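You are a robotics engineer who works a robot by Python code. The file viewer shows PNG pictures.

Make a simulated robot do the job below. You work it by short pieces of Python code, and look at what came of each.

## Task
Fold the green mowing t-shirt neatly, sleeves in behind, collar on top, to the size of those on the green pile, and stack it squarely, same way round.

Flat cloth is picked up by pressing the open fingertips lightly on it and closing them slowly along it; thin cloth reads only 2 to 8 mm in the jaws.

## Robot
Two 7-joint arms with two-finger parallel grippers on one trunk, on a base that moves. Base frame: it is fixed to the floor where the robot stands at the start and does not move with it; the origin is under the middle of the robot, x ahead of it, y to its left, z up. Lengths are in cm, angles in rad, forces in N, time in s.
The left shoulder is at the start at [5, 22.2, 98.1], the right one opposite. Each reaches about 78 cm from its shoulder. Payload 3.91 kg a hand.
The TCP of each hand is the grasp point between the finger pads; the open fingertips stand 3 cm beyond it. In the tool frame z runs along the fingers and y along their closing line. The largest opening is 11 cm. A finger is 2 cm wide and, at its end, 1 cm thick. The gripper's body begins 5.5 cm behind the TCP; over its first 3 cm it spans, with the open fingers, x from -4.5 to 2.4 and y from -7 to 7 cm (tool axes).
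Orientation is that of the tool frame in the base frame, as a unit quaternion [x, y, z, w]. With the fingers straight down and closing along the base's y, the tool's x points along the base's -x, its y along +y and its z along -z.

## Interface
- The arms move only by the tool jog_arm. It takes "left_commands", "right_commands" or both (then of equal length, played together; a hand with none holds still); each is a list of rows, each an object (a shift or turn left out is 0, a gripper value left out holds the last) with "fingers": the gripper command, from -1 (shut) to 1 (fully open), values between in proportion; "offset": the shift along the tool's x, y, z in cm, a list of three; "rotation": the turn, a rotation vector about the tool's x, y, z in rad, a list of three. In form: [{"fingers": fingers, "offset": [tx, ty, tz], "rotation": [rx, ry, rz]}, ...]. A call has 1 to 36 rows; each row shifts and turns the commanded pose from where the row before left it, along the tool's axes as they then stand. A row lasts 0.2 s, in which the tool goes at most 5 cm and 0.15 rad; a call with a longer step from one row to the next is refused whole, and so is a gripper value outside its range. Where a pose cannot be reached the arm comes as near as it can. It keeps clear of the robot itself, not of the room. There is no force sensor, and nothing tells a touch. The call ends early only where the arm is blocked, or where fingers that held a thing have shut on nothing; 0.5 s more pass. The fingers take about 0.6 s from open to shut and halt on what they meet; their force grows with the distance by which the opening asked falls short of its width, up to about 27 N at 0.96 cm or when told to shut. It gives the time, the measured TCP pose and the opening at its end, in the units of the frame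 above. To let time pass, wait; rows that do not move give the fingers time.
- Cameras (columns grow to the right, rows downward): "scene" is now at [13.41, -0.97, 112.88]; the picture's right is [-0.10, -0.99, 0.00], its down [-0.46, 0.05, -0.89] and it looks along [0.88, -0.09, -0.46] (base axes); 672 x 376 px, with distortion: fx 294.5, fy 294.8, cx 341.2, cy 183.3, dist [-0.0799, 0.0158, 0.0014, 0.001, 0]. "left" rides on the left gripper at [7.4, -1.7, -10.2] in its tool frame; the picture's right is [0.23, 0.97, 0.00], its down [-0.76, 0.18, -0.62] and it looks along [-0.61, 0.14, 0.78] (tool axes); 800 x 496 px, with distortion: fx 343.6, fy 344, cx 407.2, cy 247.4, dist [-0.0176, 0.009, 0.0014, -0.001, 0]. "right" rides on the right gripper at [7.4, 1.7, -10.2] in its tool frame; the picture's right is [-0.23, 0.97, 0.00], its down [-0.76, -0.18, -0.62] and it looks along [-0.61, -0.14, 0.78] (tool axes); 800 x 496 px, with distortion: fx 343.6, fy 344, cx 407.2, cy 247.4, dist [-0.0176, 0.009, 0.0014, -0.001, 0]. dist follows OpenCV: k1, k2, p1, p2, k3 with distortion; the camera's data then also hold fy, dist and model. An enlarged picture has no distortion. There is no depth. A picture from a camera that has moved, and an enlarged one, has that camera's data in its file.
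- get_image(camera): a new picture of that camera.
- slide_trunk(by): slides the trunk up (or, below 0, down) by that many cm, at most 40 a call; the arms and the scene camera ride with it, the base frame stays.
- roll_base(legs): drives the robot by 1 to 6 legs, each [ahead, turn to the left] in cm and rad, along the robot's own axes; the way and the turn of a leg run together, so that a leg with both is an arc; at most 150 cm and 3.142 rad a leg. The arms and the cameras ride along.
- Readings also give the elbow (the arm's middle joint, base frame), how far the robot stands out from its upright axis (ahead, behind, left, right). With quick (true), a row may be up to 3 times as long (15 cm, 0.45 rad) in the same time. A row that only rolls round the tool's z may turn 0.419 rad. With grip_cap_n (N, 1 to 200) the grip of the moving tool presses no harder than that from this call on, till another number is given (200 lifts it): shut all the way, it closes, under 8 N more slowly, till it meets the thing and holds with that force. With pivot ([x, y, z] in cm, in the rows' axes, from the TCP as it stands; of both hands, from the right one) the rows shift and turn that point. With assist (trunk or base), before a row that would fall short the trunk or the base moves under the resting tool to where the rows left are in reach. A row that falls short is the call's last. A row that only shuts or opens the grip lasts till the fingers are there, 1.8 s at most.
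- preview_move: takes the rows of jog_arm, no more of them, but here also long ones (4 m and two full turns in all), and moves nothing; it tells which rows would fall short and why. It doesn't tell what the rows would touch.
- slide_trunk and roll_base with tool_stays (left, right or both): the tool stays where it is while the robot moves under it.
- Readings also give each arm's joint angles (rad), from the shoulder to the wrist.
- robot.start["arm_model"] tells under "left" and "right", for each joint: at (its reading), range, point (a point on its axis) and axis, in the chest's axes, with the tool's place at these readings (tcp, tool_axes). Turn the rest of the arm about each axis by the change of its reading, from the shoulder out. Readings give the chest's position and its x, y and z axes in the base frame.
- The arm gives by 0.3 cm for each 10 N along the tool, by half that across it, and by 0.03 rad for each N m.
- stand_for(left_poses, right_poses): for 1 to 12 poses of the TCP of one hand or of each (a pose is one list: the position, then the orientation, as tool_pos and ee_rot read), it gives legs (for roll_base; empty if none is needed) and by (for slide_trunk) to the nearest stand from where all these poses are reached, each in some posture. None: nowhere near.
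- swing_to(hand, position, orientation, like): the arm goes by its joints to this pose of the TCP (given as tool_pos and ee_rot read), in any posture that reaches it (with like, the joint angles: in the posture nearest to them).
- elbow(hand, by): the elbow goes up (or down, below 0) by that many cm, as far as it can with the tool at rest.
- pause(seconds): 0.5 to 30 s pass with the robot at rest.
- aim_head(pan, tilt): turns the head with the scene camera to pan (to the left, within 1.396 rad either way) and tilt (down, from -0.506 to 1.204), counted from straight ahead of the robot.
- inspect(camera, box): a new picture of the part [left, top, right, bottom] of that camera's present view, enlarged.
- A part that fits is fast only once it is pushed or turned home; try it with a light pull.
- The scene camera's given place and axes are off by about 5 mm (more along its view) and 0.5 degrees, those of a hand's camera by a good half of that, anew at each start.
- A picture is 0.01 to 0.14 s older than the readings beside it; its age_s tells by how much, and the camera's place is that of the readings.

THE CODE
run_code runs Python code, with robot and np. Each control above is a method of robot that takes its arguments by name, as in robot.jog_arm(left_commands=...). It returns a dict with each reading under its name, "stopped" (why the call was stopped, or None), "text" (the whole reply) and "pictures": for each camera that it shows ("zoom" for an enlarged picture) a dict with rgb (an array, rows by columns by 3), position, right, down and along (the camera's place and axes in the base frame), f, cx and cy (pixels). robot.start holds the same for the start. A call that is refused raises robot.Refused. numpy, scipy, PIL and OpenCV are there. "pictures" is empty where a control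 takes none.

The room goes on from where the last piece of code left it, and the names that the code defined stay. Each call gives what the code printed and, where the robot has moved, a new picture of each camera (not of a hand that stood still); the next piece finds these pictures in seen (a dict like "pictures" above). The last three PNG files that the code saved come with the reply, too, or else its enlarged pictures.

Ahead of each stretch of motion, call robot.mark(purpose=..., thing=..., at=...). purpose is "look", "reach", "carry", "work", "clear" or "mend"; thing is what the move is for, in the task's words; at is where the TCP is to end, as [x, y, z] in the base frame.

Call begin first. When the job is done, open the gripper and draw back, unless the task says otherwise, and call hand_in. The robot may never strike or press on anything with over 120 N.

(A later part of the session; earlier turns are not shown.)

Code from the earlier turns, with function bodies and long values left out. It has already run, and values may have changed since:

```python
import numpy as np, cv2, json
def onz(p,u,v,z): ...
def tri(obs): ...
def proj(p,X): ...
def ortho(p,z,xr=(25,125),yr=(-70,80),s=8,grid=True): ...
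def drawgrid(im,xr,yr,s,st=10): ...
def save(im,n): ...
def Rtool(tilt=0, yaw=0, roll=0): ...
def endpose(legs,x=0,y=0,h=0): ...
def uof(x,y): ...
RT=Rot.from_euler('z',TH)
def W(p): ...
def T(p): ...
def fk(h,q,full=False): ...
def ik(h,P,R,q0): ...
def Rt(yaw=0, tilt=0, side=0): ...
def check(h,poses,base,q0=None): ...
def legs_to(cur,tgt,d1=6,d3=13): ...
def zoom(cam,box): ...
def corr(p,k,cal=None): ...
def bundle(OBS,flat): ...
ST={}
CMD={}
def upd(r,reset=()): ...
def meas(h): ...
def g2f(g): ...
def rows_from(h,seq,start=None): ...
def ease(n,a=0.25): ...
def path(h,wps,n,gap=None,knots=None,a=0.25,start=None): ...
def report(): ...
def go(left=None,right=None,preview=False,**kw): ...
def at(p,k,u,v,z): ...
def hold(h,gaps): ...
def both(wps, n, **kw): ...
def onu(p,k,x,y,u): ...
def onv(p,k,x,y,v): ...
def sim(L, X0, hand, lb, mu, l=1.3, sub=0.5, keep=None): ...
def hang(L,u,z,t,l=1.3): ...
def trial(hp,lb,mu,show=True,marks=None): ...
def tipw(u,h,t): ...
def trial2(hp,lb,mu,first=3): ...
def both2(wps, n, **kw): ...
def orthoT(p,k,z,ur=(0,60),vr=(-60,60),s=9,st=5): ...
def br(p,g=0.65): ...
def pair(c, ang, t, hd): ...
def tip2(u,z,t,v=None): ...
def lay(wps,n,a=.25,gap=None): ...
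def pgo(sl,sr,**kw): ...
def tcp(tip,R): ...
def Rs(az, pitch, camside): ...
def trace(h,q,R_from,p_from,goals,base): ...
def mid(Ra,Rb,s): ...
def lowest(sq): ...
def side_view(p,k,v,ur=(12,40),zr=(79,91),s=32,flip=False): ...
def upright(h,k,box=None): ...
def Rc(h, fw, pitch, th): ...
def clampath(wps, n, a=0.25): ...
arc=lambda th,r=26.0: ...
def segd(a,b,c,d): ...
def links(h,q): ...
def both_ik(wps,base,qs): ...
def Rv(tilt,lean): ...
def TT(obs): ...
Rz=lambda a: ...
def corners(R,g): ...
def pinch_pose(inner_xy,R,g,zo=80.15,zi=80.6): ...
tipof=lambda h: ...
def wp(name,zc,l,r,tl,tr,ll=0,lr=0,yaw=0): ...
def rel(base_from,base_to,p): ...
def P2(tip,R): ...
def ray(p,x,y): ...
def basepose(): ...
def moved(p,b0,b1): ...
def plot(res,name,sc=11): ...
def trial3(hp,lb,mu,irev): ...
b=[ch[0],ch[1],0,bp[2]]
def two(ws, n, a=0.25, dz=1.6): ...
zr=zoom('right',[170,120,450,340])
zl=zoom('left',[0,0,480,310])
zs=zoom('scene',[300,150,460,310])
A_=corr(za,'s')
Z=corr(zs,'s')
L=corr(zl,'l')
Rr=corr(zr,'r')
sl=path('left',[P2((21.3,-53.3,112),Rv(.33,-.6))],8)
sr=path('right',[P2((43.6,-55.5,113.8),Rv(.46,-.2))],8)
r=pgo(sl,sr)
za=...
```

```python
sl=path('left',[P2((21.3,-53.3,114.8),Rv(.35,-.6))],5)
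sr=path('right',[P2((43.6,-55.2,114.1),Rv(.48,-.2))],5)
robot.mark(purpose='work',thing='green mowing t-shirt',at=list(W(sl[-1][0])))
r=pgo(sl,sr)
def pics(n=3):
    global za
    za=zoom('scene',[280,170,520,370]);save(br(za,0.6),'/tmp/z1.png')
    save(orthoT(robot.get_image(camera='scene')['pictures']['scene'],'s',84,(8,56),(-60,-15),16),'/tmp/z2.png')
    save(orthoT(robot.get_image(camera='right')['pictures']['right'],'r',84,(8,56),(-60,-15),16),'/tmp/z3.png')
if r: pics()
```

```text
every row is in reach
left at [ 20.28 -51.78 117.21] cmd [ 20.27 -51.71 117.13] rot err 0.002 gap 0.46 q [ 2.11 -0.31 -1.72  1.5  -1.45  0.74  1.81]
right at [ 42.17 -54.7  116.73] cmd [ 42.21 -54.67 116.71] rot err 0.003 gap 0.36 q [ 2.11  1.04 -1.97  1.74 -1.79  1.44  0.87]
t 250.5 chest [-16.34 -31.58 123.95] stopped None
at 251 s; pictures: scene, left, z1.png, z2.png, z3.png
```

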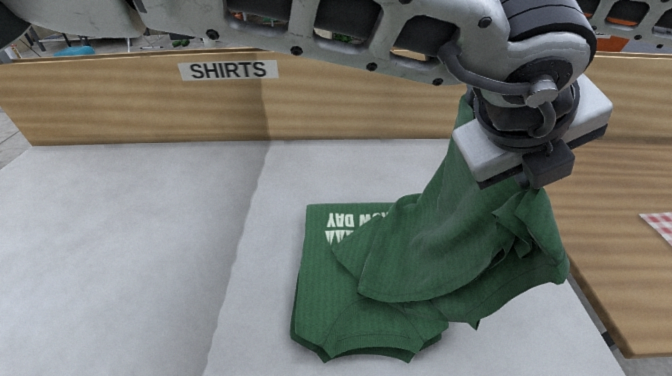

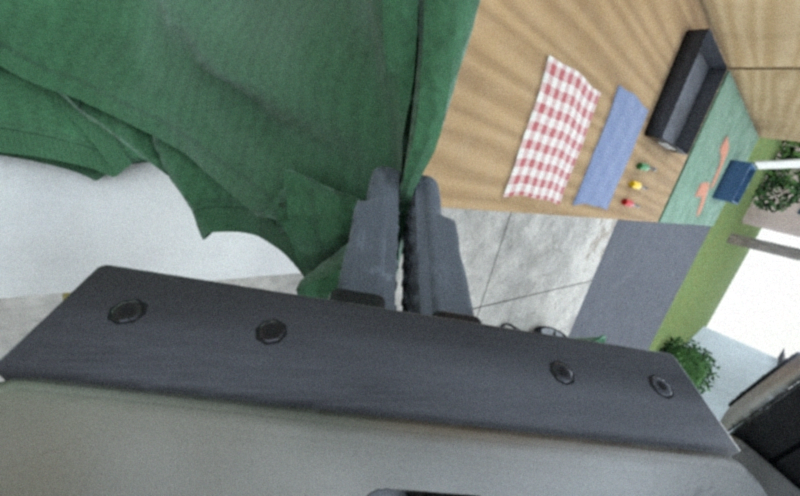

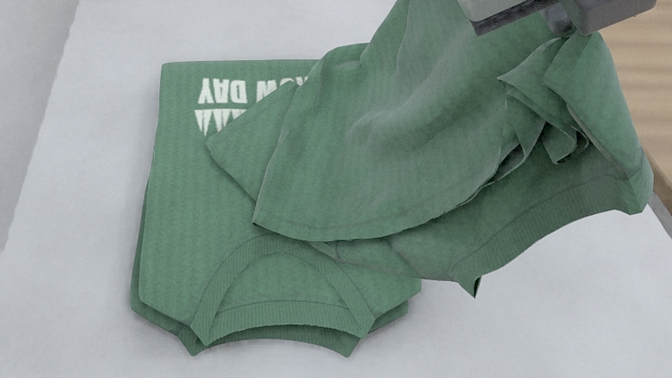

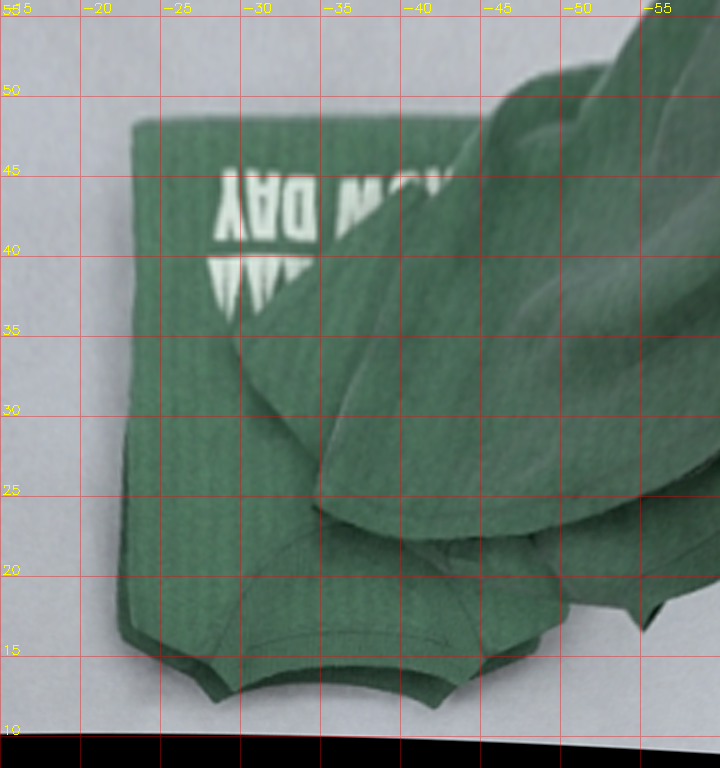

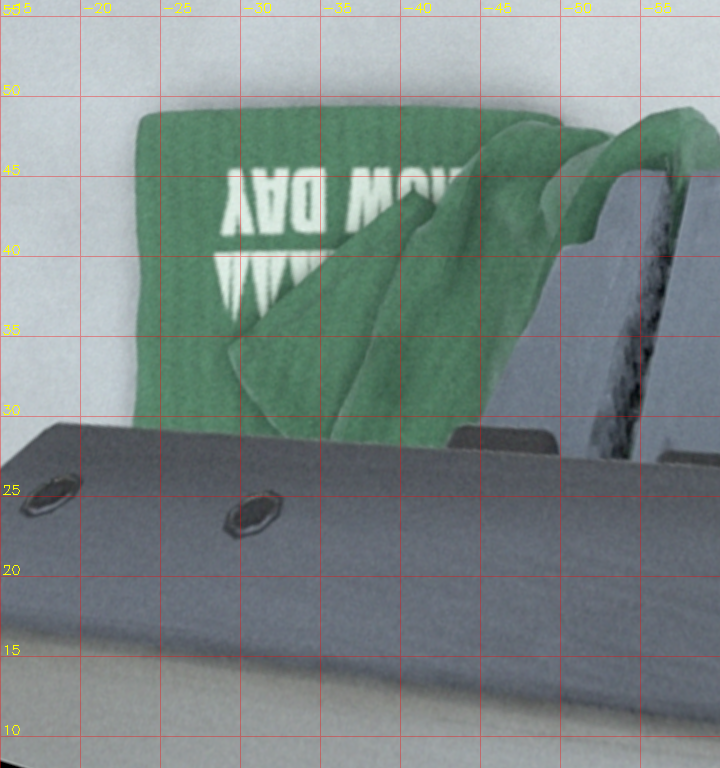

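```python
def two2(ws,n,a=.25):
    # ws: (tip l, tilt l, lean l, tip r, tilt r, lean r)
    P=np.array([tipof('left')]+[w[0] for w in ws]);d=np.r_[0,np.cumsum(np.linalg.norm(np.diff(P,axis=0),axis=1)+1.0)]
    return path('left',[P2(w[0],Rv(w[1],w[2])) for w in ws],n,knots=d/d[-1],a=a),path('right',[P2(w[3],Rv(w[4],w[5])) for w in ws],n,knots=d/d[-1],a=a)
ret=[((22.0,-52,109.5),.33,-.6,(44.3,-53.3,109.2),.47,-.2),
     ((23.0,-44,101.5),.3,-.62,(45.3,-44.6,101.3),.47,-.25),
     ((23.3,-34,93),.27,-.72,(45.6,-34.2,93),.48,-.35),
     ((23.3,-27,88),.25,-.85,(45.6,-27,88),.5,-.45)]
sl,sr=two2(ret,24)
print(robot.preview_move(left_commands=rows_from('left',sl),right_commands=rows_from('right',sr))['text'])
qs={h:np.array(ST[h+'_joint angles']) for h in('left','right')}
both_ik([wp('r',123.9,w[0],w[3],w[1],w[4],w[2],w[5]) for w in ret+[((23.3,-24.8,86.3),.25,-.9,(45.6,-24.8,86.3),.5,-.5),((23.3,-21,87),.25,-.9,(45.6,-22,88),.5,-.5)]],b,qs)
```

```text
every row is in reach
r | l err 0.0 [ 1.7 -0.3 -1.6  1.6 -1.8  1.   1.8] | r err 0.0 [ 1.8  1.  -1.8  1.7 -1.9  1.4  0.9] gap 5.7
r | l err 0.0 [ 1.4  0.  -1.6  1.7 -2.   0.9  1.7] | r err 0.0 [ 1.7  0.7 -1.8  1.6 -2.   1.4  1.1] gap 5.2
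r | l err 0.0 [ 1.1  0.4 -1.6  1.8 -2.1  0.7  1.4] | r err 0.0 [ 1.5  0.3 -1.9  1.2 -2.1  1.4  1.3] gap 4.7
r | l err 0.0 [ 0.9  0.6 -1.5  1.7 -1.7  0.6  0.8] | r err 0.0 [ 1.3 -0.1 -1.9  0.7 -2.2  1.4  1.1] gap 4.4
r | l err 0.0 [ 0.8  0.6 -1.4  1.7 -1.6  0.6  0.5] | r err 0.2 [ 1.2 -0.3 -1.9  0.2 -2.2  1.3  1. ] gap 4.3
r | l err 0.0 [ 0.8  0.7 -1.3  1.7 -1.4  0.7  0.4] | r err 1.2 [ 1.2 -0.4 -1.8  0.2 -2.3  1.3  0.9] gap 5.4
at 251 s; pictures: scene
```

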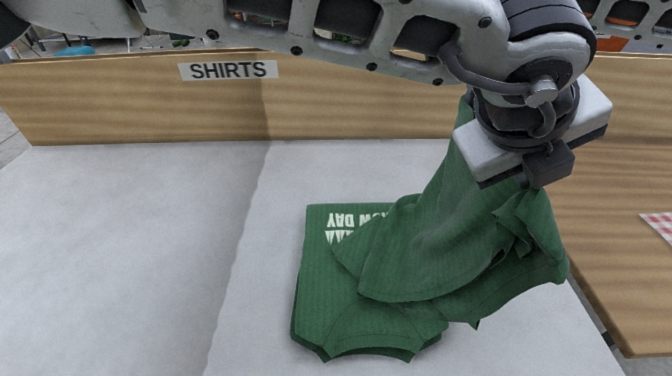

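```python
robot.mark(purpose='work',thing='green mowing t-shirt',at=list(W(sl[-1][0])))
r=go(sl,sr)
za=zoom('scene',[270,170,510,370]);save(br(za,0.6),'/tmp/z1.png')
save(orthoT(robot.get_image(camera='scene')['pictures']['scene'],'s',86,(8,56),(-60,-15),16),'/tmp/z2.png')
```

```text
left at [ 22.59 -24.93  90.05] cmd [ 22.56 -24.82  89.92] rot err 0.005 gap 0.44 q [ 1.58  0.37 -2.36  1.74 -2.24 -0.09  1.83]
right at [ 44.09 -25.92  90.37] cmd [ 44.16 -25.85  90.37] rot err 0.006 gap 0.36 q [ 1.4  -0.11 -2.09  0.73 -1.98  1.3   1.19]
t 256.4 chest [-16.35 -31.58 123.83] stopped None
at 256 s; pictures: scene, right, left, z1.png, z2.png
```

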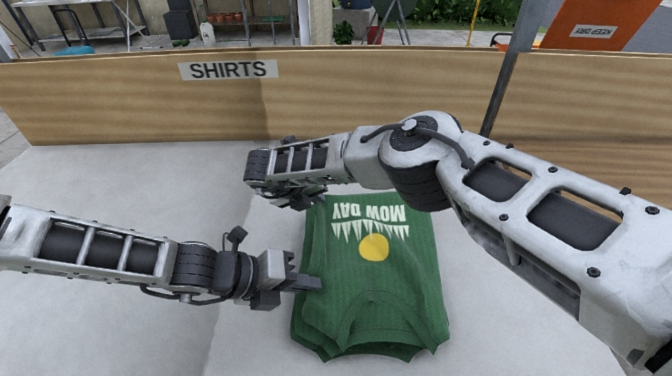

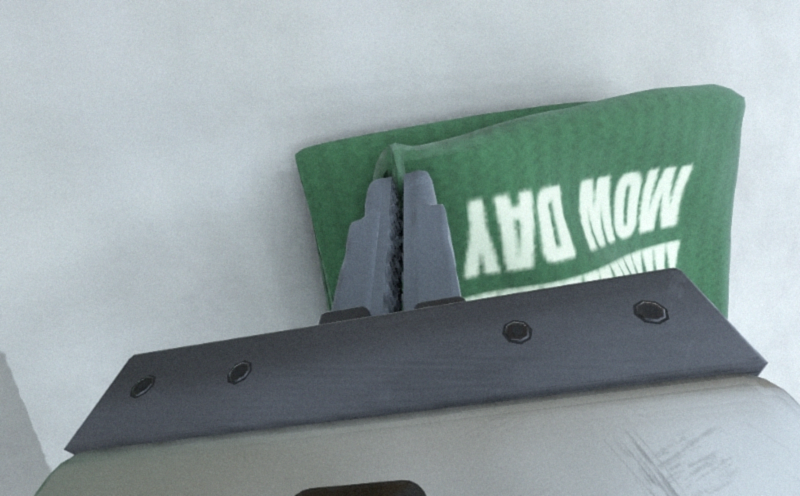

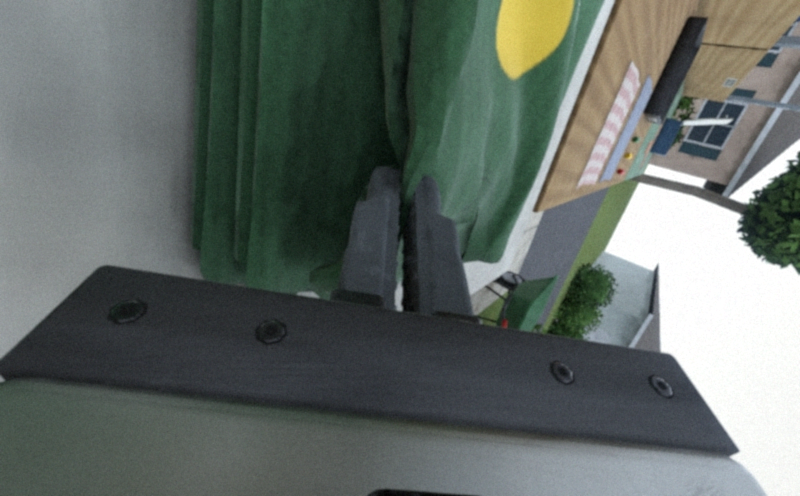

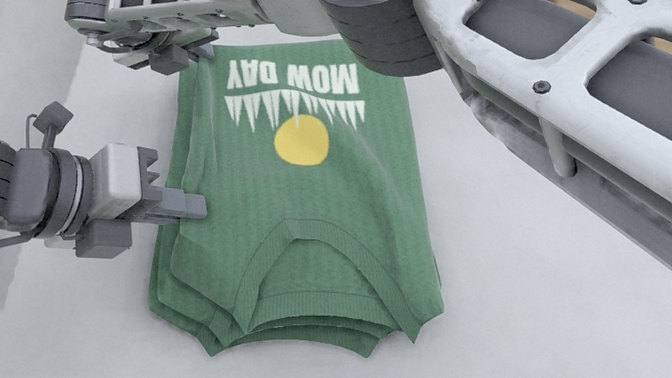

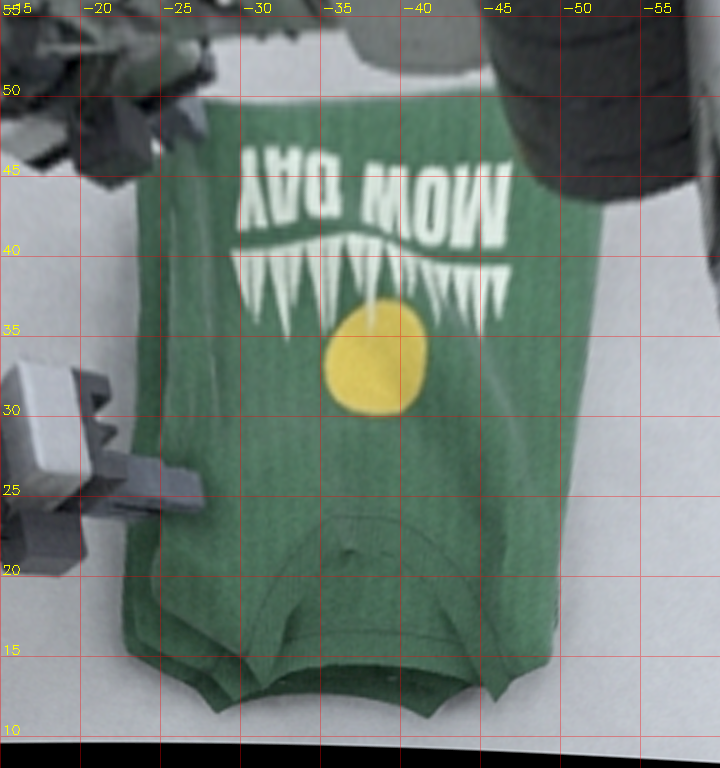

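```python
zr=zoom('right',[280,60,780,370]);save(br(zr,0.7),'/tmp/z1.png')
zl=zoom('left',[170,0,650,300]);save(br(zl,0.55),'/tmp/z2.png')
zs=zoom('scene',[285,260,465,370]);save(br(zs,0.55),'/tmp/z3.png')
```

```text
at 256 s; pictures: z1.png, z2.png, z3.png
```

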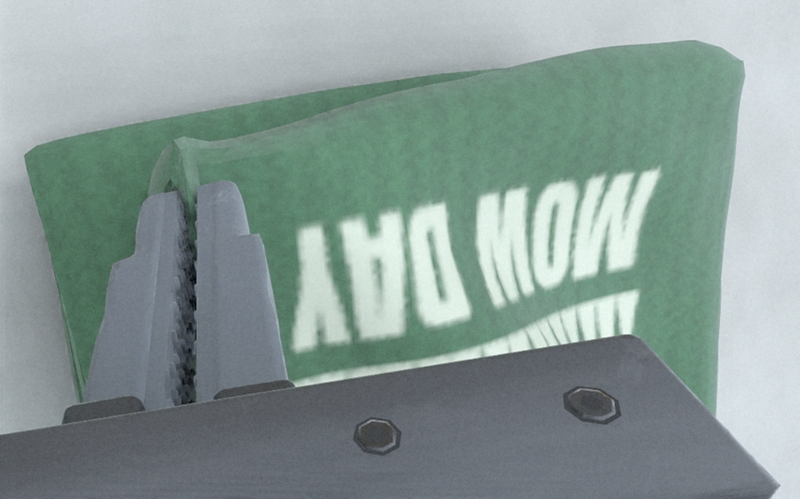

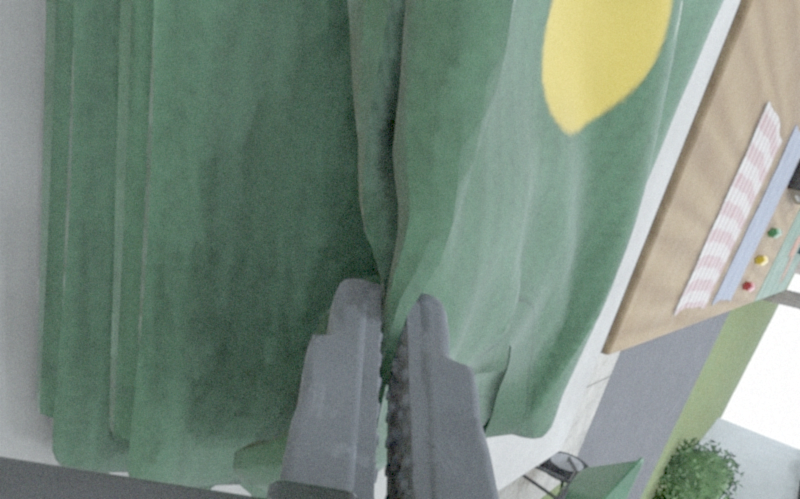

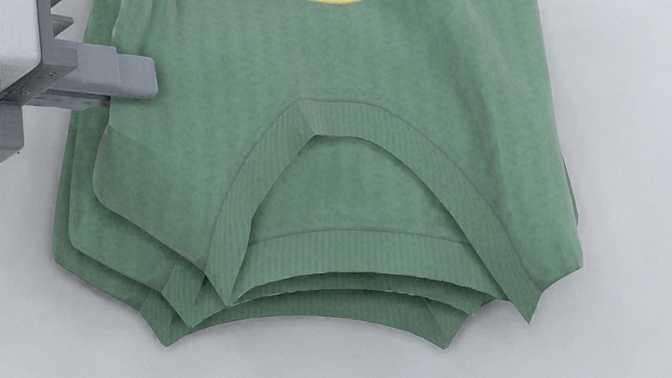

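```python
A_=corr(za,'s');Z=corr(zs,'s');L=corr(zl,'l');Rr=corr(zr,'r')
print('sun bottom',TT([(A_,303,166),(L,572,135)]))
print('M top right',TT([(A_,357,64),(Rr,661,169)]),'M base',TT([(A_,359,92),(Rr,635,266)]))
print('W',TT([(A_,288,64),(Rr,479,196)]),'Y',TT([(A_,227,86),(Rr,295,352)]),'D',TT([(A_,277,87),(Rr,471,317)]))
print('shoulder L',TT([(Z,95,200),(L,235,470)]))
print('neck R',TT([(Z,530,323),(L,545,435)]))
for z in(85,86,87,88): print(z,'far right',at(zr,'r',743,62,z),at(zr,'r',715,400,z),'sh r',at(zs,'s',582,266,z),'neck',at(zs,'s',530,323,z),at(zs,'s',228,306,z))
print('far left nose',at(zr,'r',180,140,88))
```

```text
sun bottom (array([ 29.4, -38.2,  86.8]), ([0.01, 0.01],))
M top right (array([ 43.8, -46.6,  87.7]), ([0.06, 0.06],)) M base (array([ 39.9, -46.3,  86.7]), ([0.05, 0.05],))
W (array([ 44.3, -37.8,  87.4]), ([0.04, 0.04],)) Y (array([ 40.8, -29.8,  87.2]), ([0.07, 0.07],)) D (array([ 40.3, -36.2,  87.7]), ([0.17, 0.17],))
shoulder L (array([ 18.3, -24.7,  85.9]), ([0.0, 0.0],))
neck R (array([ 13.1, -46.6,  86.7]), ([1.38, 1.38],))
85 far right [ 47.59 -57.36  85.  ] [ 31.03 -54.02  85.  ] sh r [ 14.87 -49.69  85.  ] neck [ 12.31 -46.35  85.  ] [ 13.35 -31.59  85.  ]
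86 far right [ 47.48 -55.34  86.  ] [ 31.87 -52.2   86.  ] sh r [ 14.5  -49.33  86.  ] neck [ 12.   -46.05  86.  ] [ 13.02 -31.58  86.  ]
87 far right [ 47.36 -53.33  87.  ] [ 32.71 -50.37  87.  ] sh r [ 14.14 -48.96  87.  ] neck [ 11.69 -45.76  87.  ] [ 12.69 -31.57  87.  ]
88 far right [ 47.25 -51.32  88.  ] [ 33.54 -48.55  88.  ] sh r [ 13.78 -48.6   88.  ] neck [ 11.38 -45.46  88.  ] [ 12.35 -31.56  88.  ]
far left nose [ 47.67 -27.09  88.  ]
at 256 s; pictures: none, as the robot has not moved
```

```python
sl,sr=two2([((24.0,-25.3,85.8),.25,-.9,(46.4,-24.2,85.9),.52,-.33)],7)
robot.mark(purpose='carry',thing='green mowing t-shirt',at=list(W(sl[-1][0])))
r=pgo(sl,sr)
if r:
    za=zoom('scene',[270,170,510,370]);save(br(za,0.6),'/tmp/z1.png')
    save(orthoT(robot.get_image(camera='scene')['pictures']['scene'],'s',86,(8,56),(-60,-15),16),'/tmp/z2.png')
```

```text
every row is in reach
left at [ 23.24 -23.16  87.68] cmd [ 23.26 -23.02  87.61] rot err 0.004 gap 0.44 q [ 1.51  0.38 -2.39  1.63 -2.33 -0.22  1.88]
right at [ 44.83 -23.39  88.38] cmd [ 44.91 -23.36  88.36] rot err 0.004 gap 0.38 q [ 1.32 -0.18 -2.06  0.55 -1.98  1.17  1.17]
t 258.3 chest [-16.37 -31.6  124.  ] stopped None
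at 259 s; pictures: scene, right, left, z1.png, z2.png
```

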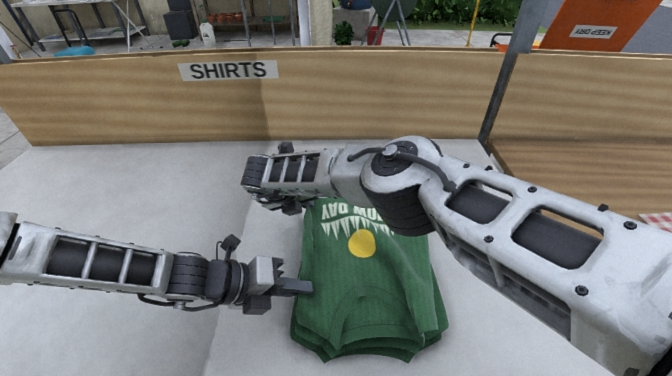

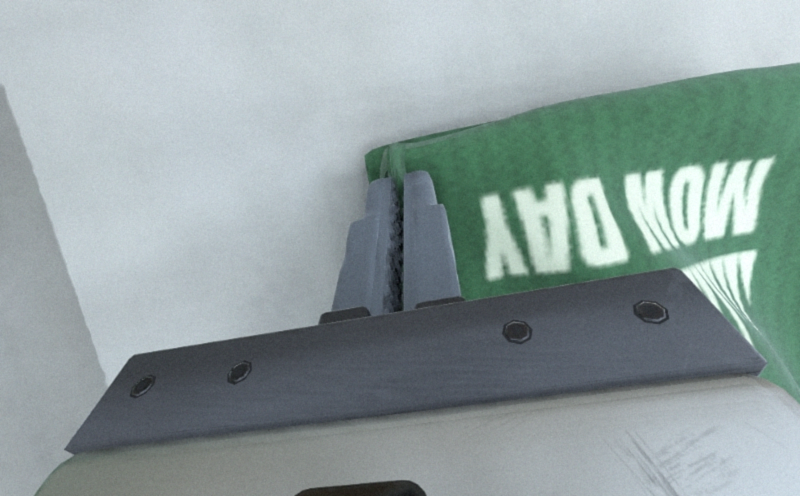

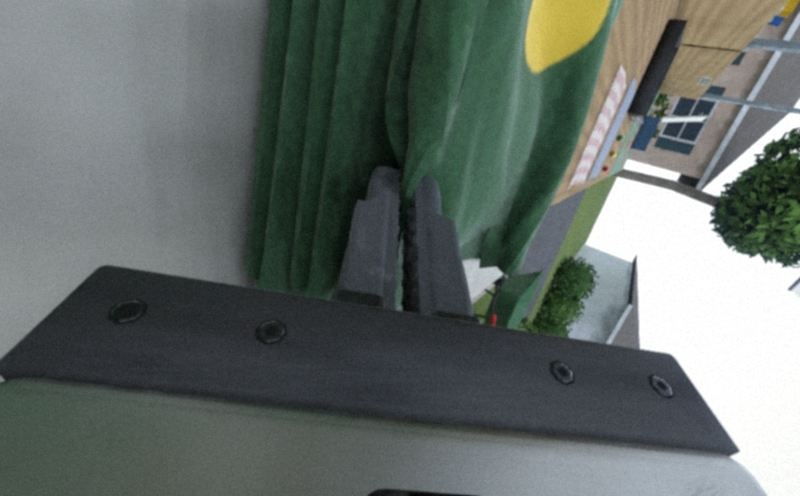

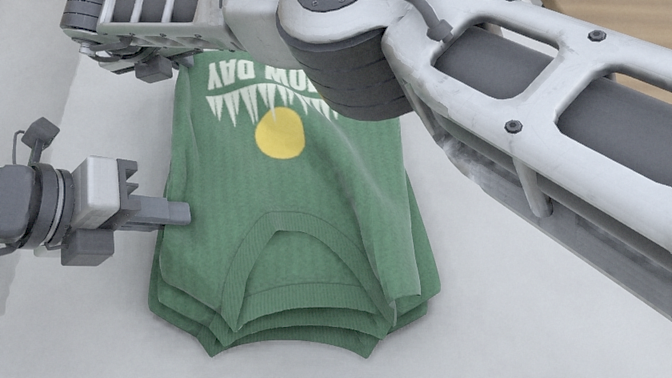

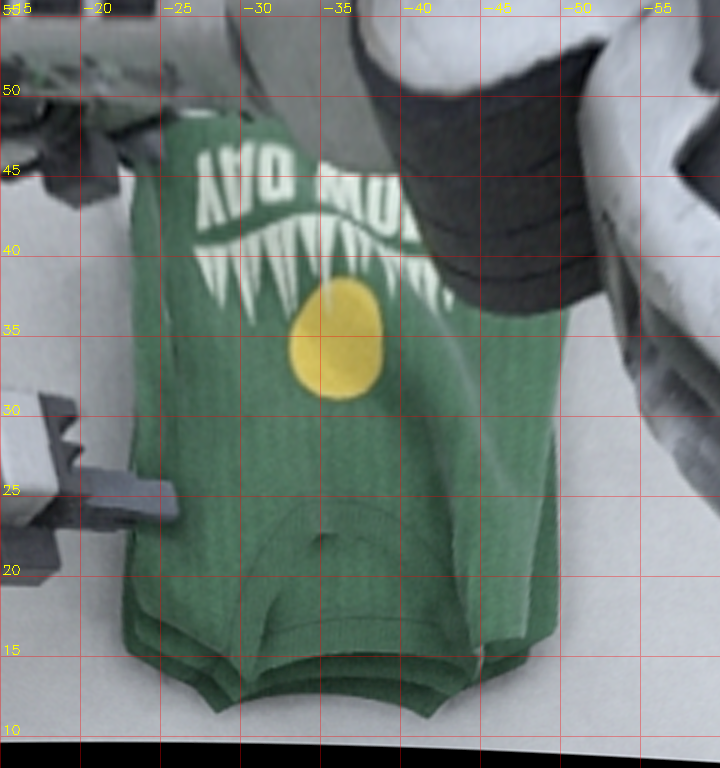

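```python
zr=zoom('right',[350,40,800,420]);save(br(zr,0.7),'/tmp/z1.png')
zl=zoom('left',[380,0,660,320]);save(br(zl,0.5),'/tmp/z2.png')
zs=zoom('scene',[340,250,460,370]);save(br(zs,0.55),'/tmp/z3.png')
```

```text
at 260 s; pictures: z1.png, z2.png, z3.png
```

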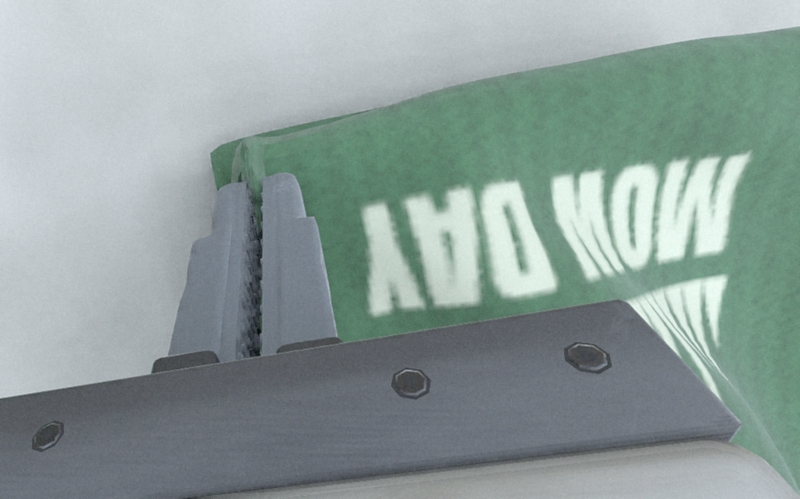

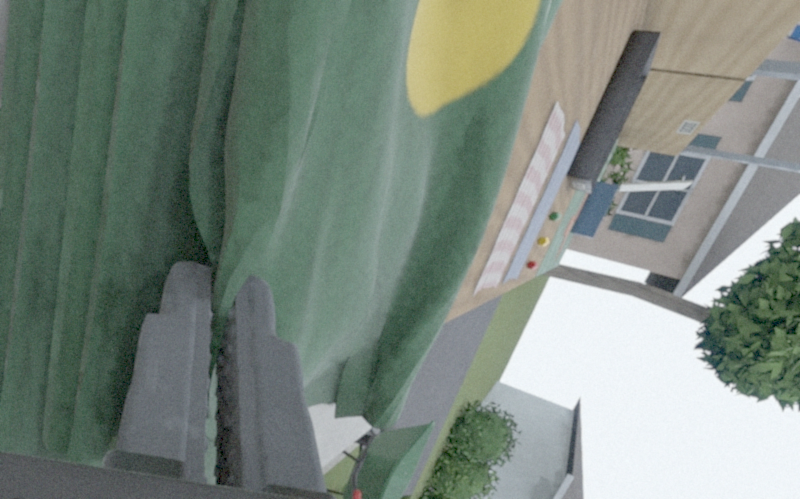

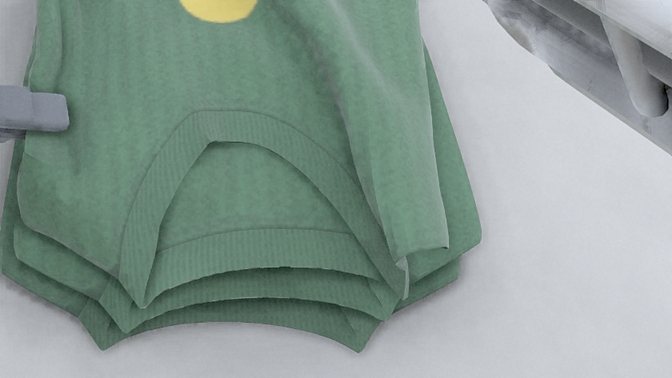

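```python
A_=corr(za,'s');Z=corr(zs,'s');L=corr(zl,'l');Rr=corr(zr,'r')
print('sun bottom',TT([(A_,281,159),(L,421,116)]))
print('neck R?',TT([(Z,404,299),(L,378,428)]),TT([(Z,397,262),(L,378,428)]),TT([(Z,397,262),(L,398,422)]),TT([(Z,449,247),(L,398,422)]),TT([(Z,404,299),(L,362,416)]))
print('D',TT([(A_,255,80),(Rr,555,291)]),'Y',TT([(A_,209,89),(Rr,371,314)]),'W',TT([(A_,265,66),(Rr,552,178)]))
# ridge silhouette from the left camera, cut by planes v=const
for px,py in[(556,0),(525,120),(495,215),(455,305),(420,365),(398,422)]:
    o,d=ray(L,px,py);o=T(o);d=RT.inv().apply(d) if False else T(W(o)+d)-o
    print((px,py),[tuple(np.round(o+d*(v-o[1])/d[1],1)[[0,2]]) for v in(-38,-42,-45,-47)])
```

```text
sun bottom (array([ 30.6, -35.9,  86.4]), ([0.05, 0.05],))
neck R? (array([ 13.7, -44.7,  87.1]), ([0.66, 0.66],)) (array([ 14.7, -44.2,  87.5]), ([0.09, 0.09],)) (array([ 15. , -44.3,  88.2]), ([0.48, 0.48],)) (array([ 14.8, -46.8,  88.2]), ([0.38, 0.38],)) (array([ 14. , -45. ,  85.9]), ([0.54, 0.54],))
D (array([ 41.3, -33.4,  88. ]), ([0.06, 0.06],)) Y (array([ 41.7, -27.5,  86. ]), ([0.01, 0.01],)) W (array([ 45. , -34.9,  86.7]), ([0.14, 0.14],))
(556, 0) [(np.float64(35.1), np.float64(89.0)), (np.float64(36.3), np.float64(88.3)), (np.float64(37.2), np.float64(87.7)), (np.float64(37.8), np.float64(87.4))]
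(525, 120) [(np.float64(31.3), np.float64(89.6)), (np.float64(31.9), np.float64(89.0)), (np.float64(32.3), np.float64(88.5)), (np.float64(32.6), np.float64(88.2))]
(495, 215) [(np.float64(27.8), np.float64(90.0)), (np.float64(27.9), np.float64(89.4)), (np.float64(27.9), np.float64(88.9)), (np.float64(27.9), np.float64(88.6))]
(455, 305) [(np.float64(24.0), np.float64(89.9)), (np.float64(23.4), np.float64(89.2)), (np.float64(22.9), np.float64(88.8)), (np.float64(22.6), np.float64(88.5))]
(420, 365) [(np.float64(20.9), np.float64(89.5)), (np.float64(19.9), np.float64(88.8)), (np.float64(19.0), np.float64(88.3)), (np.float64(18.5), np.float64(87.9))]
(398, 422) [(np.float64(17.9), np.float64(89.5)), (np.float64(16.4), np.float64(88.8)), (np.float64(15.2), np.float64(88.3)), (np.float64(14.4), np.float64(88.0))]
at 260 s; pictures: none, as the robot has not moved
```

```python
print(ST["right joints allow a turn about the tool's z of"])
for yaw in(np.pi/2,-np.pi/2):
    R=Rt(yaw,.15,.3);print(yaw,'camera side',R.apply([1,0,0]).round(2),(CMD['right'][1].inv()*R).as_rotvec().round(2))
    qs={h:np.array(ST[h+'_joint angles']) for h in('left','right')}
    Lp=(tipof('left'),CMD['left'][1])
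    both_ik([('s',123.9,{'left':Lp,'right':(t,mid(CMD['right'][1],R,s))}) for t,s in[((44,-26,93),.2),((36,-34,96),.6),((27,-38,93),1),((22,-39,85.5),1),((22,-51,85),1),((37,-31,86),1),((37,-51,85),1)]],b,qs)
```

```text
[1.92, -4.189]
1.5707963267948966 camera side [ 0.   -0.96 -0.3 ] [ 0.19 -0.77  1.71]
s | l err 0.0 [ 1.5  0.4 -2.4  1.6 -2.3 -0.2  1.9] | r err 0.0 [ 1.5  0.1 -1.8  1.  -2.   1.4  1.5] gap 10.6
s | l err 0.0 [ 1.5  0.4 -2.4  1.6 -2.3 -0.2  1.9] | r err 0.0 [ 1.5  0.6 -1.7  1.6 -1.8  1.4  2.2] gap 13.7
s | l err 0.0 [ 1.5  0.4 -2.4  1.6 -2.3 -0.2  1.9] | r err 0.0 [ 0.5  0.7 -0.6  2.1 -2.2  1.6  2.7] gap 14.8
s | l err 0.0 [ 1.5  0.4 -2.4  1.6 -2.3 -0.2  1.9] | r err 0.0 [ 0.1  0.7 -0.5  2.2 -2.4  1.5  2.6] gap 13.9
s | l err 0.0 [ 1.5  0.4 -2.4  1.6 -2.3 -0.2  1.9] | r err 0.0 [-0.3  0.9 -0.1  2.2 -2.2  1.3  2.3] gap 25.9
s | l err 0.0 [ 1.5  0.4 -2.4  1.6 -2.3 -0.2  1.9] | r err 0.0 [ 0.7  0.5 -0.9  1.5 -2.2  1.4  2.5] gap 9.8
s | l err 0.0 [ 1.5  0.4 -2.4  1.6 -2.3 -0.2  1.9] | r err 0.0 [ 0.6  1.  -0.8  1.6 -1.9  1.2  2.2] gap 28.1
-1.5707963267948966 camera side [-0.    0.96  0.3 ] [ 0.73  0.18 -1.3 ]
s | l err 0.0 [ 1.5  0.4 -2.4  1.6 -2.3 -0.2  1.9] | r err 0.0 [ 1.5  0.2 -1.9  1.2 -2.1  1.3  1.1] gap 7.6
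s | l err 0.0 [ 1.5  0.4 -2.4  1.6 -2.3 -0.2  1.9] | r err 0.0 [ 1.5  0.7 -1.7  1.9 -2.1  1.2  0.5] gap 9.9
s | l err 0.0 [ 1.5  0.4 -2.4  1.6 -2.3 -0.2  1.9] | r err 0.0 [ 1.3  1.  -1.6  2.1 -1.9  1.1 -0.2] gap 13.4
s | l err 0.0 [ 1.5  0.4 -2.4  1.6 -2.3 -0.2  1.9] | r err 0.0 [ 0.9  1.  -1.5  2.2 -2.2  1.  -0.1] gap 9.9
s | l err 0.0 [ 1.5  0.4 -2.4  1.6 -2.3 -0.2  1.9] | r err 0.0 [ 0.8  1.4 -1.4  2.2 -2.1  0.8 -0.5] gap 21.6
s | l err 0.0 [ 1.5  0.4 -2.4  1.6 -2.3 -0.2  1.9] | r err 0.0 [ 1.2  0.6 -1.5  1.5 -1.9  1.  -0.4] gap 9.8
s | l err 0.0 [ 1.5  0.4 -2.4  1.6 -2.3 -0.2  1.9] | r err 0.0 [ 1.   1.1 -1.4  1.6 -1.7  0.9 -0.9] gap 25.5
at 260 s; pictures: none, as the robot has not moved
```

```python
pR,RR_=CMD['right']
RS=Rt(-np.pi/2,.05,.3)
robot.mark(purpose='clear',thing='green mowing t-shirt',at=list(W(tcp((27,-37,94),RS))))
sr=[(pR,RR_,1.6),(pR+[0,0,.1],RR_,2.6),(pR+[0,0,.2],RR_,2.8)]
t0_=tipof('right')
wps=[P2(t0_+[-1.0,0.3,4.5],RR_),P2((39,-29,95),mid(RR_,RS,.4)),P2((27,-37,94),RS)]
pp=path('right',wps,16,start=(sr[-1][0],RR_))
gg=np.interp(np.arange(16),[0,4,13],[2.8,2.8,8.0])
sr+=[(p,R,g) for (p,R,_),g in zip(pp,gg)]
pv=robot.preview_move(right_commands=rows_from('right',sr))['text'];print(pv)
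if 'every row is in reach' in pv:
    r=go(right=sr)
    za=zoom('scene',[270,170,510,370]);save(br(za,0.6),'/tmp/z1.png')
```

```text
every row is in reach
left at [ 23.27 -23.15  87.69] cmd [ 23.26 -23.02  87.61] rot err 0.004 gap 0.44 q [ 1.51  0.39 -2.39  1.63 -2.33 -0.22  1.89]
right at [ 26.76 -37.88  96.88] cmd [ 26.85 -37.89  96.86] rot err 0.006 gap 8.0 q [ 1.77  0.89 -2.13  2.03 -1.62  0.85 -0.21]
t 264.1 chest [-16.35 -31.59 123.85] stopped None
at 264 s; pictures: scene, right, z1.png
```

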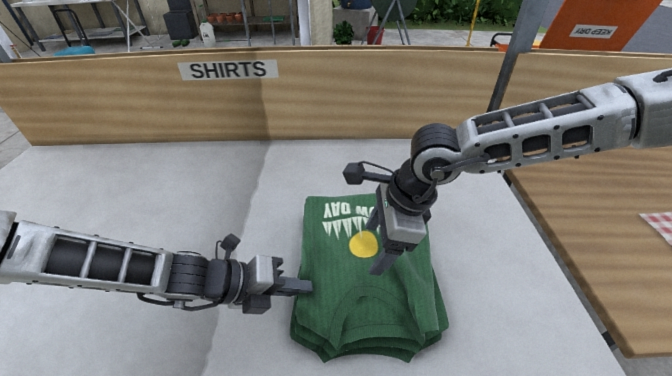

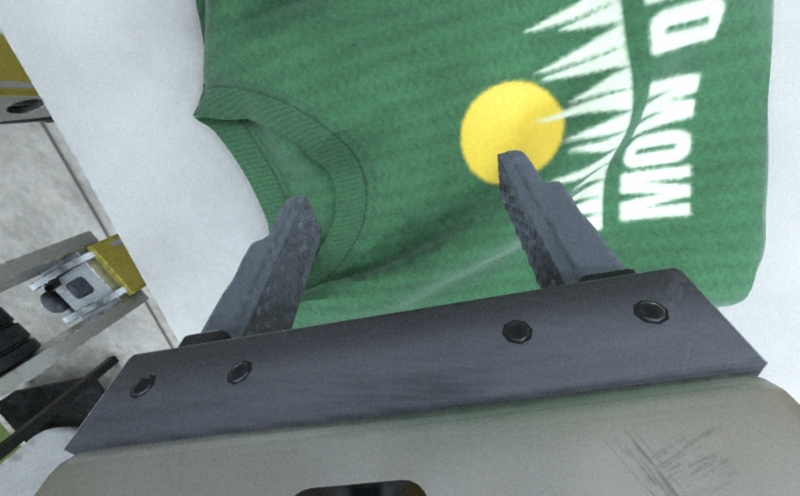

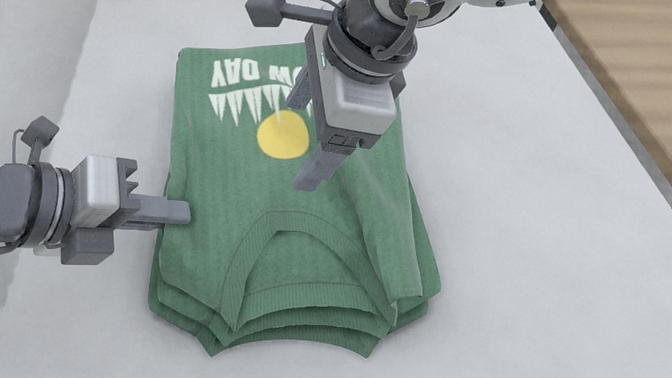

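```python
RS2=Rt(-np.pi/2,.0,.35)
wps=[P2((24.3,-39.3,88.6),RS2),P2((24,-41.8,85.9),RS2),P2((24,-45.5,85.3),RS2),P2((24,-49,85.0),RS2)]
sr=path('right',wps,16)
robot.mark(purpose='work',thing='green mowing t-shirt',at=list(W(sr[-1][0])))
pv=robot.preview_move(right_commands=rows_from('right',sr))['text'];print(pv)
if 'every row is in reach' in pv:
    r=go(right=sr)
    za=zoom('scene',[270,170,510,370]);save(br(za,0.6),'/tmp/z1.png')
    save(br(robot.get_image(camera='left')['pictures']['left'],.6),'/tmp/z2.png')
```

```text
every row is in reach
left at [ 23.25 -23.29  87.71] cmd [ 23.26 -23.02  87.61] rot err 0.005 gap 0.44 q [ 1.51  0.38 -2.39  1.63 -2.33 -0.22  1.89]
right at [ 23.93 -49.88  87.95] cmd [ 24.   -50.03  87.82] rot err 0.006 gap 8.0 q [ 1.49  1.25 -2.14  1.98 -1.62  0.7  -0.69]
t 267.8 chest [-16.37 -31.58 123.94] stopped None
at 268 s; pictures: scene, right, z1.png, z2.png
```

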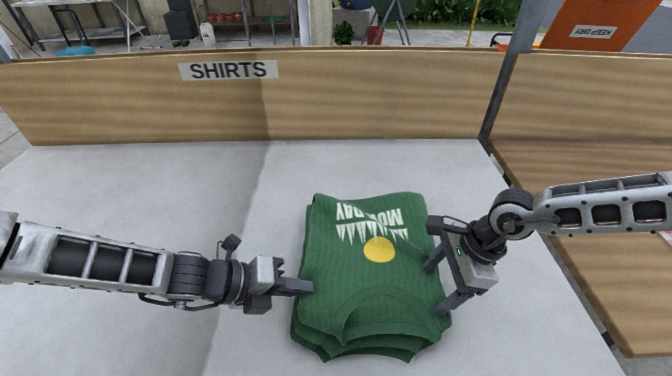

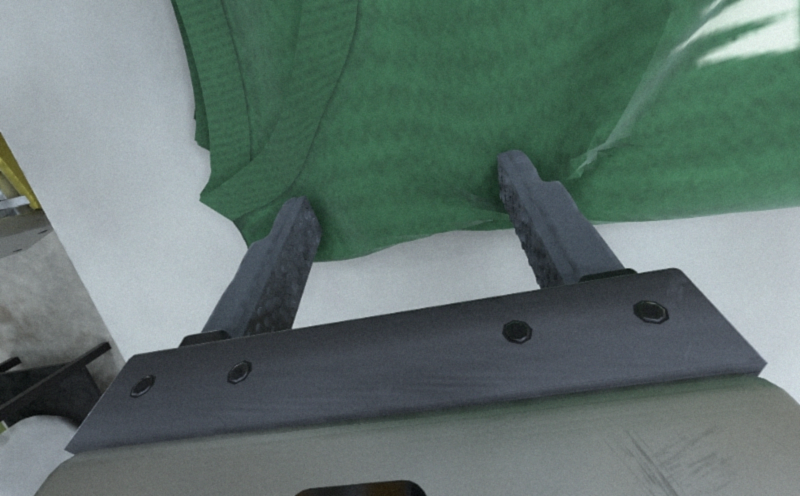

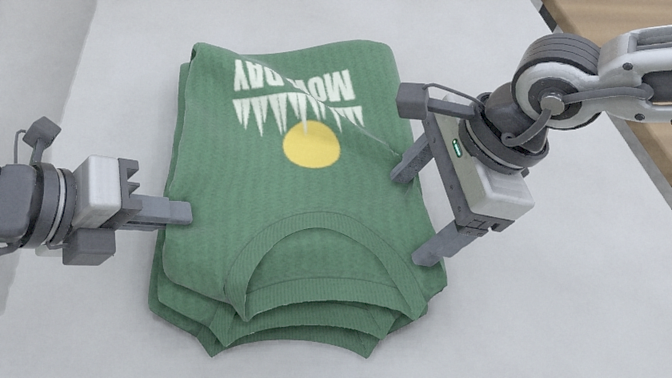

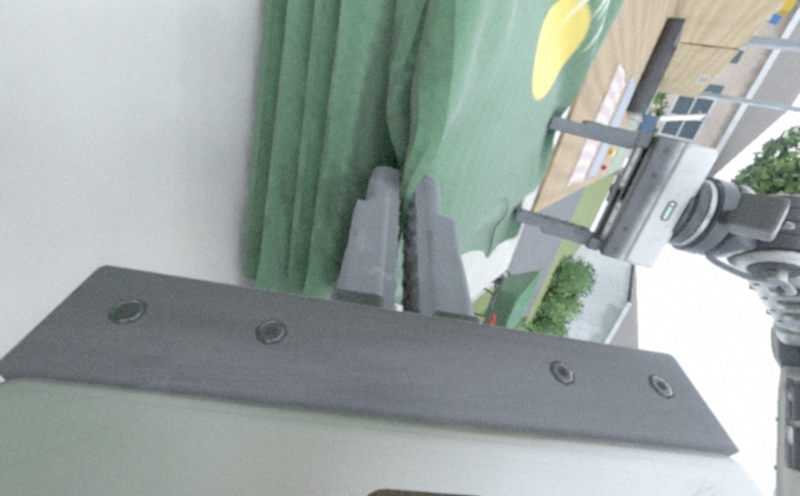

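```python
ps=robot.get_image(camera='scene')['pictures']['scene']
save(orthoT(ps,'s',86,(8,56),(-60,-15),16),'/tmp/z2.png')
zs=zoom('scene',[290,180,450,290]);save(br(zs,0.6),'/tmp/z1.png')
zr=zoom('right',[480,0,800,260]);save(br(zr,0.7),'/tmp/z3.png')
```

```text
at 268 s; pictures: z2.png, z1.png, z3.png
```

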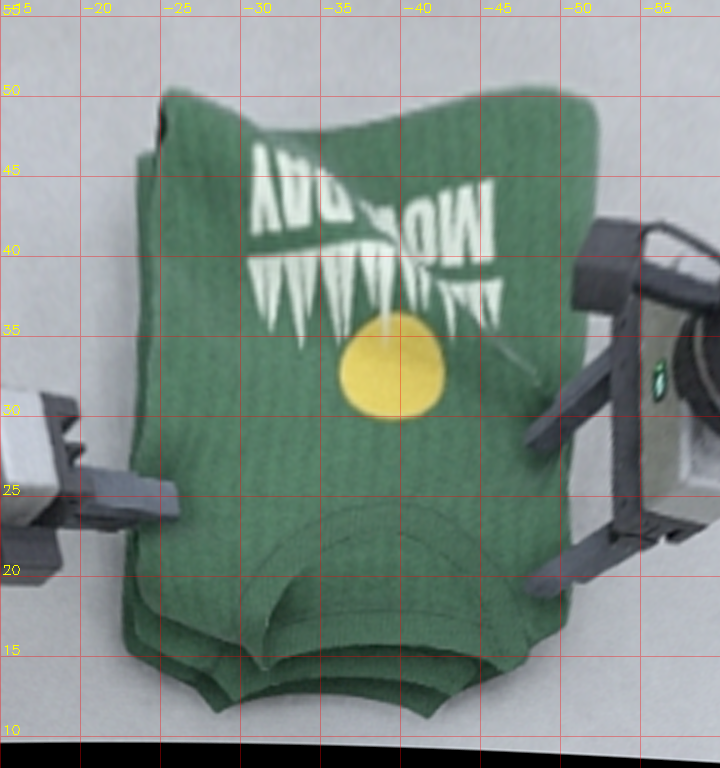

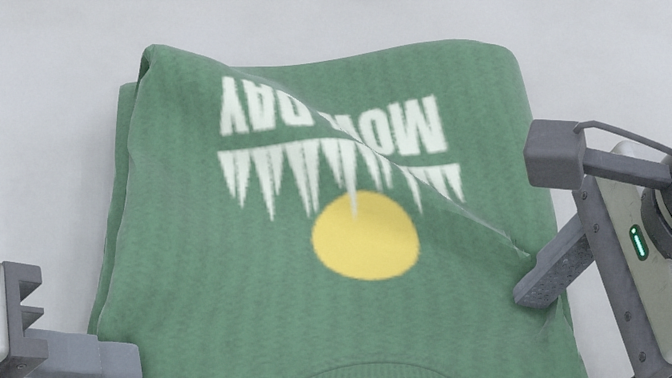

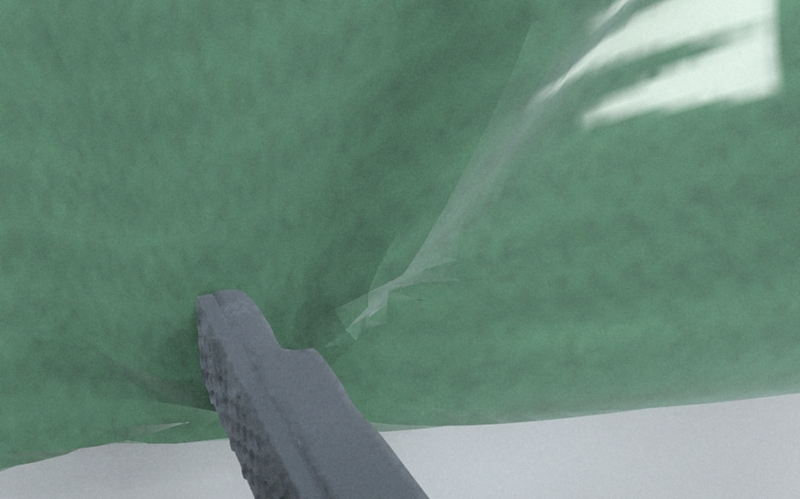

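```python
wps=[P2((24,-48.3,87.2),RS2),P2((27,-47.5,92),RS2),P2((36,-47,95),Rt(-np.pi/2,.1,.35))]
sr=path('right',wps,10)
robot.mark(purpose='clear',thing='green mowing t-shirt',at=list(W(sr[-1][0])))
r=go(right=sr)
ps=robot.get_image(camera='scene')['pictures']['scene']
save(orthoT(ps,'s',86,(8,56),(-60,-15),16),'/tmp/z2.png')
za=zoom('scene',[270,170,510,370]);save(br(za,0.6),'/tmp/z1.png')
save(br(robot.get_image(camera='left')['pictures']['left'],.6),'/tmp/z3.png')
```

```text
left at [ 23.28 -23.15  87.69] cmd [ 23.26 -23.02  87.61] rot err 0.002 gap 0.44 q [ 1.51  0.39 -2.39  1.63 -2.33 -0.22  1.89]
right at [ 35.68 -48.03  97.88] cmd [ 35.7  -48.02  97.8 ] rot err 0.005 gap 8.0 q [ 1.68  1.11 -1.99  1.73 -1.38  0.93 -0.79]
t 270.2 chest [-16.35 -31.58 123.82] stopped None
at 270 s; pictures: scene, right, z2.png, z1.png, z3.png
```

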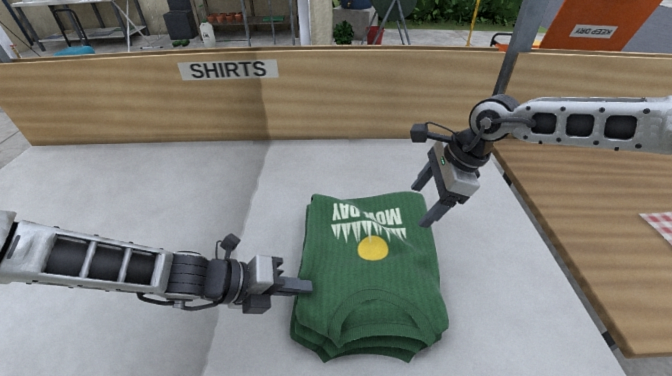

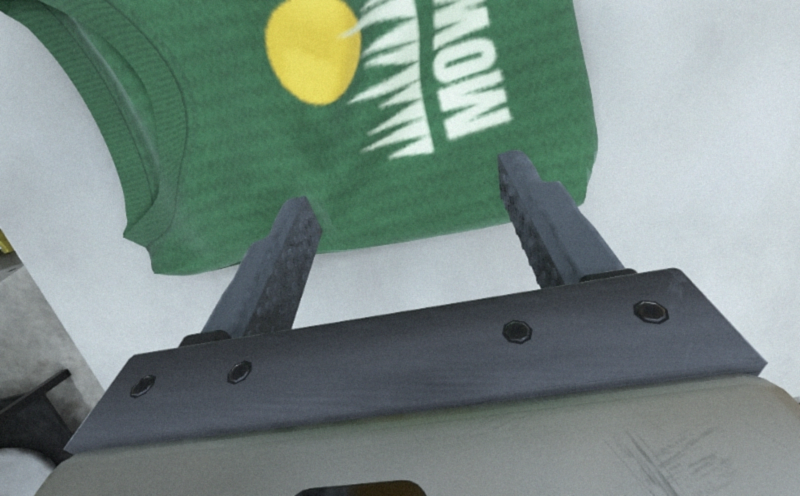

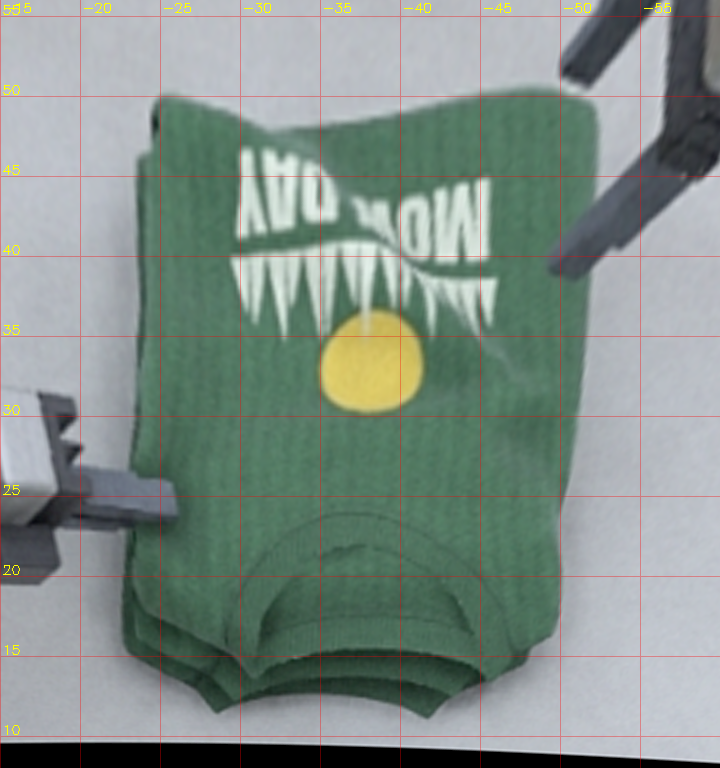

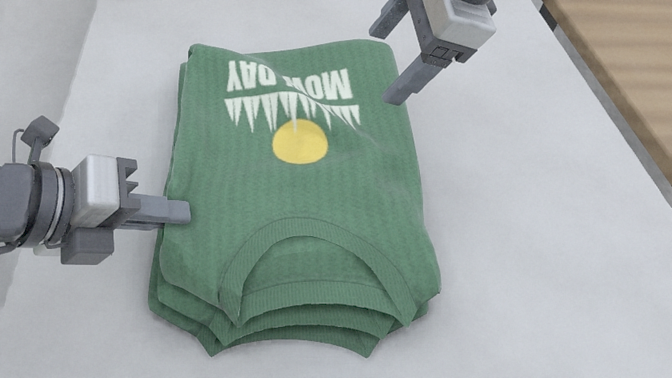

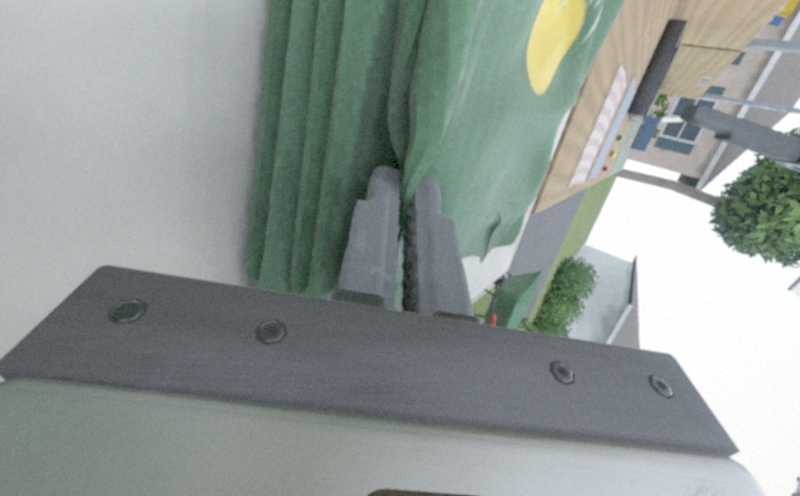

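```python
zs=zoom('scene',[300,185,440,275]);save(br(zs,0.6),'/tmp/z1.png')
zr=zoom('right',[250,0,610,225]);save(br(zr,0.75),'/tmp/z2.png')
```

```text
at 270 s; pictures: z1.png, z2.png
```

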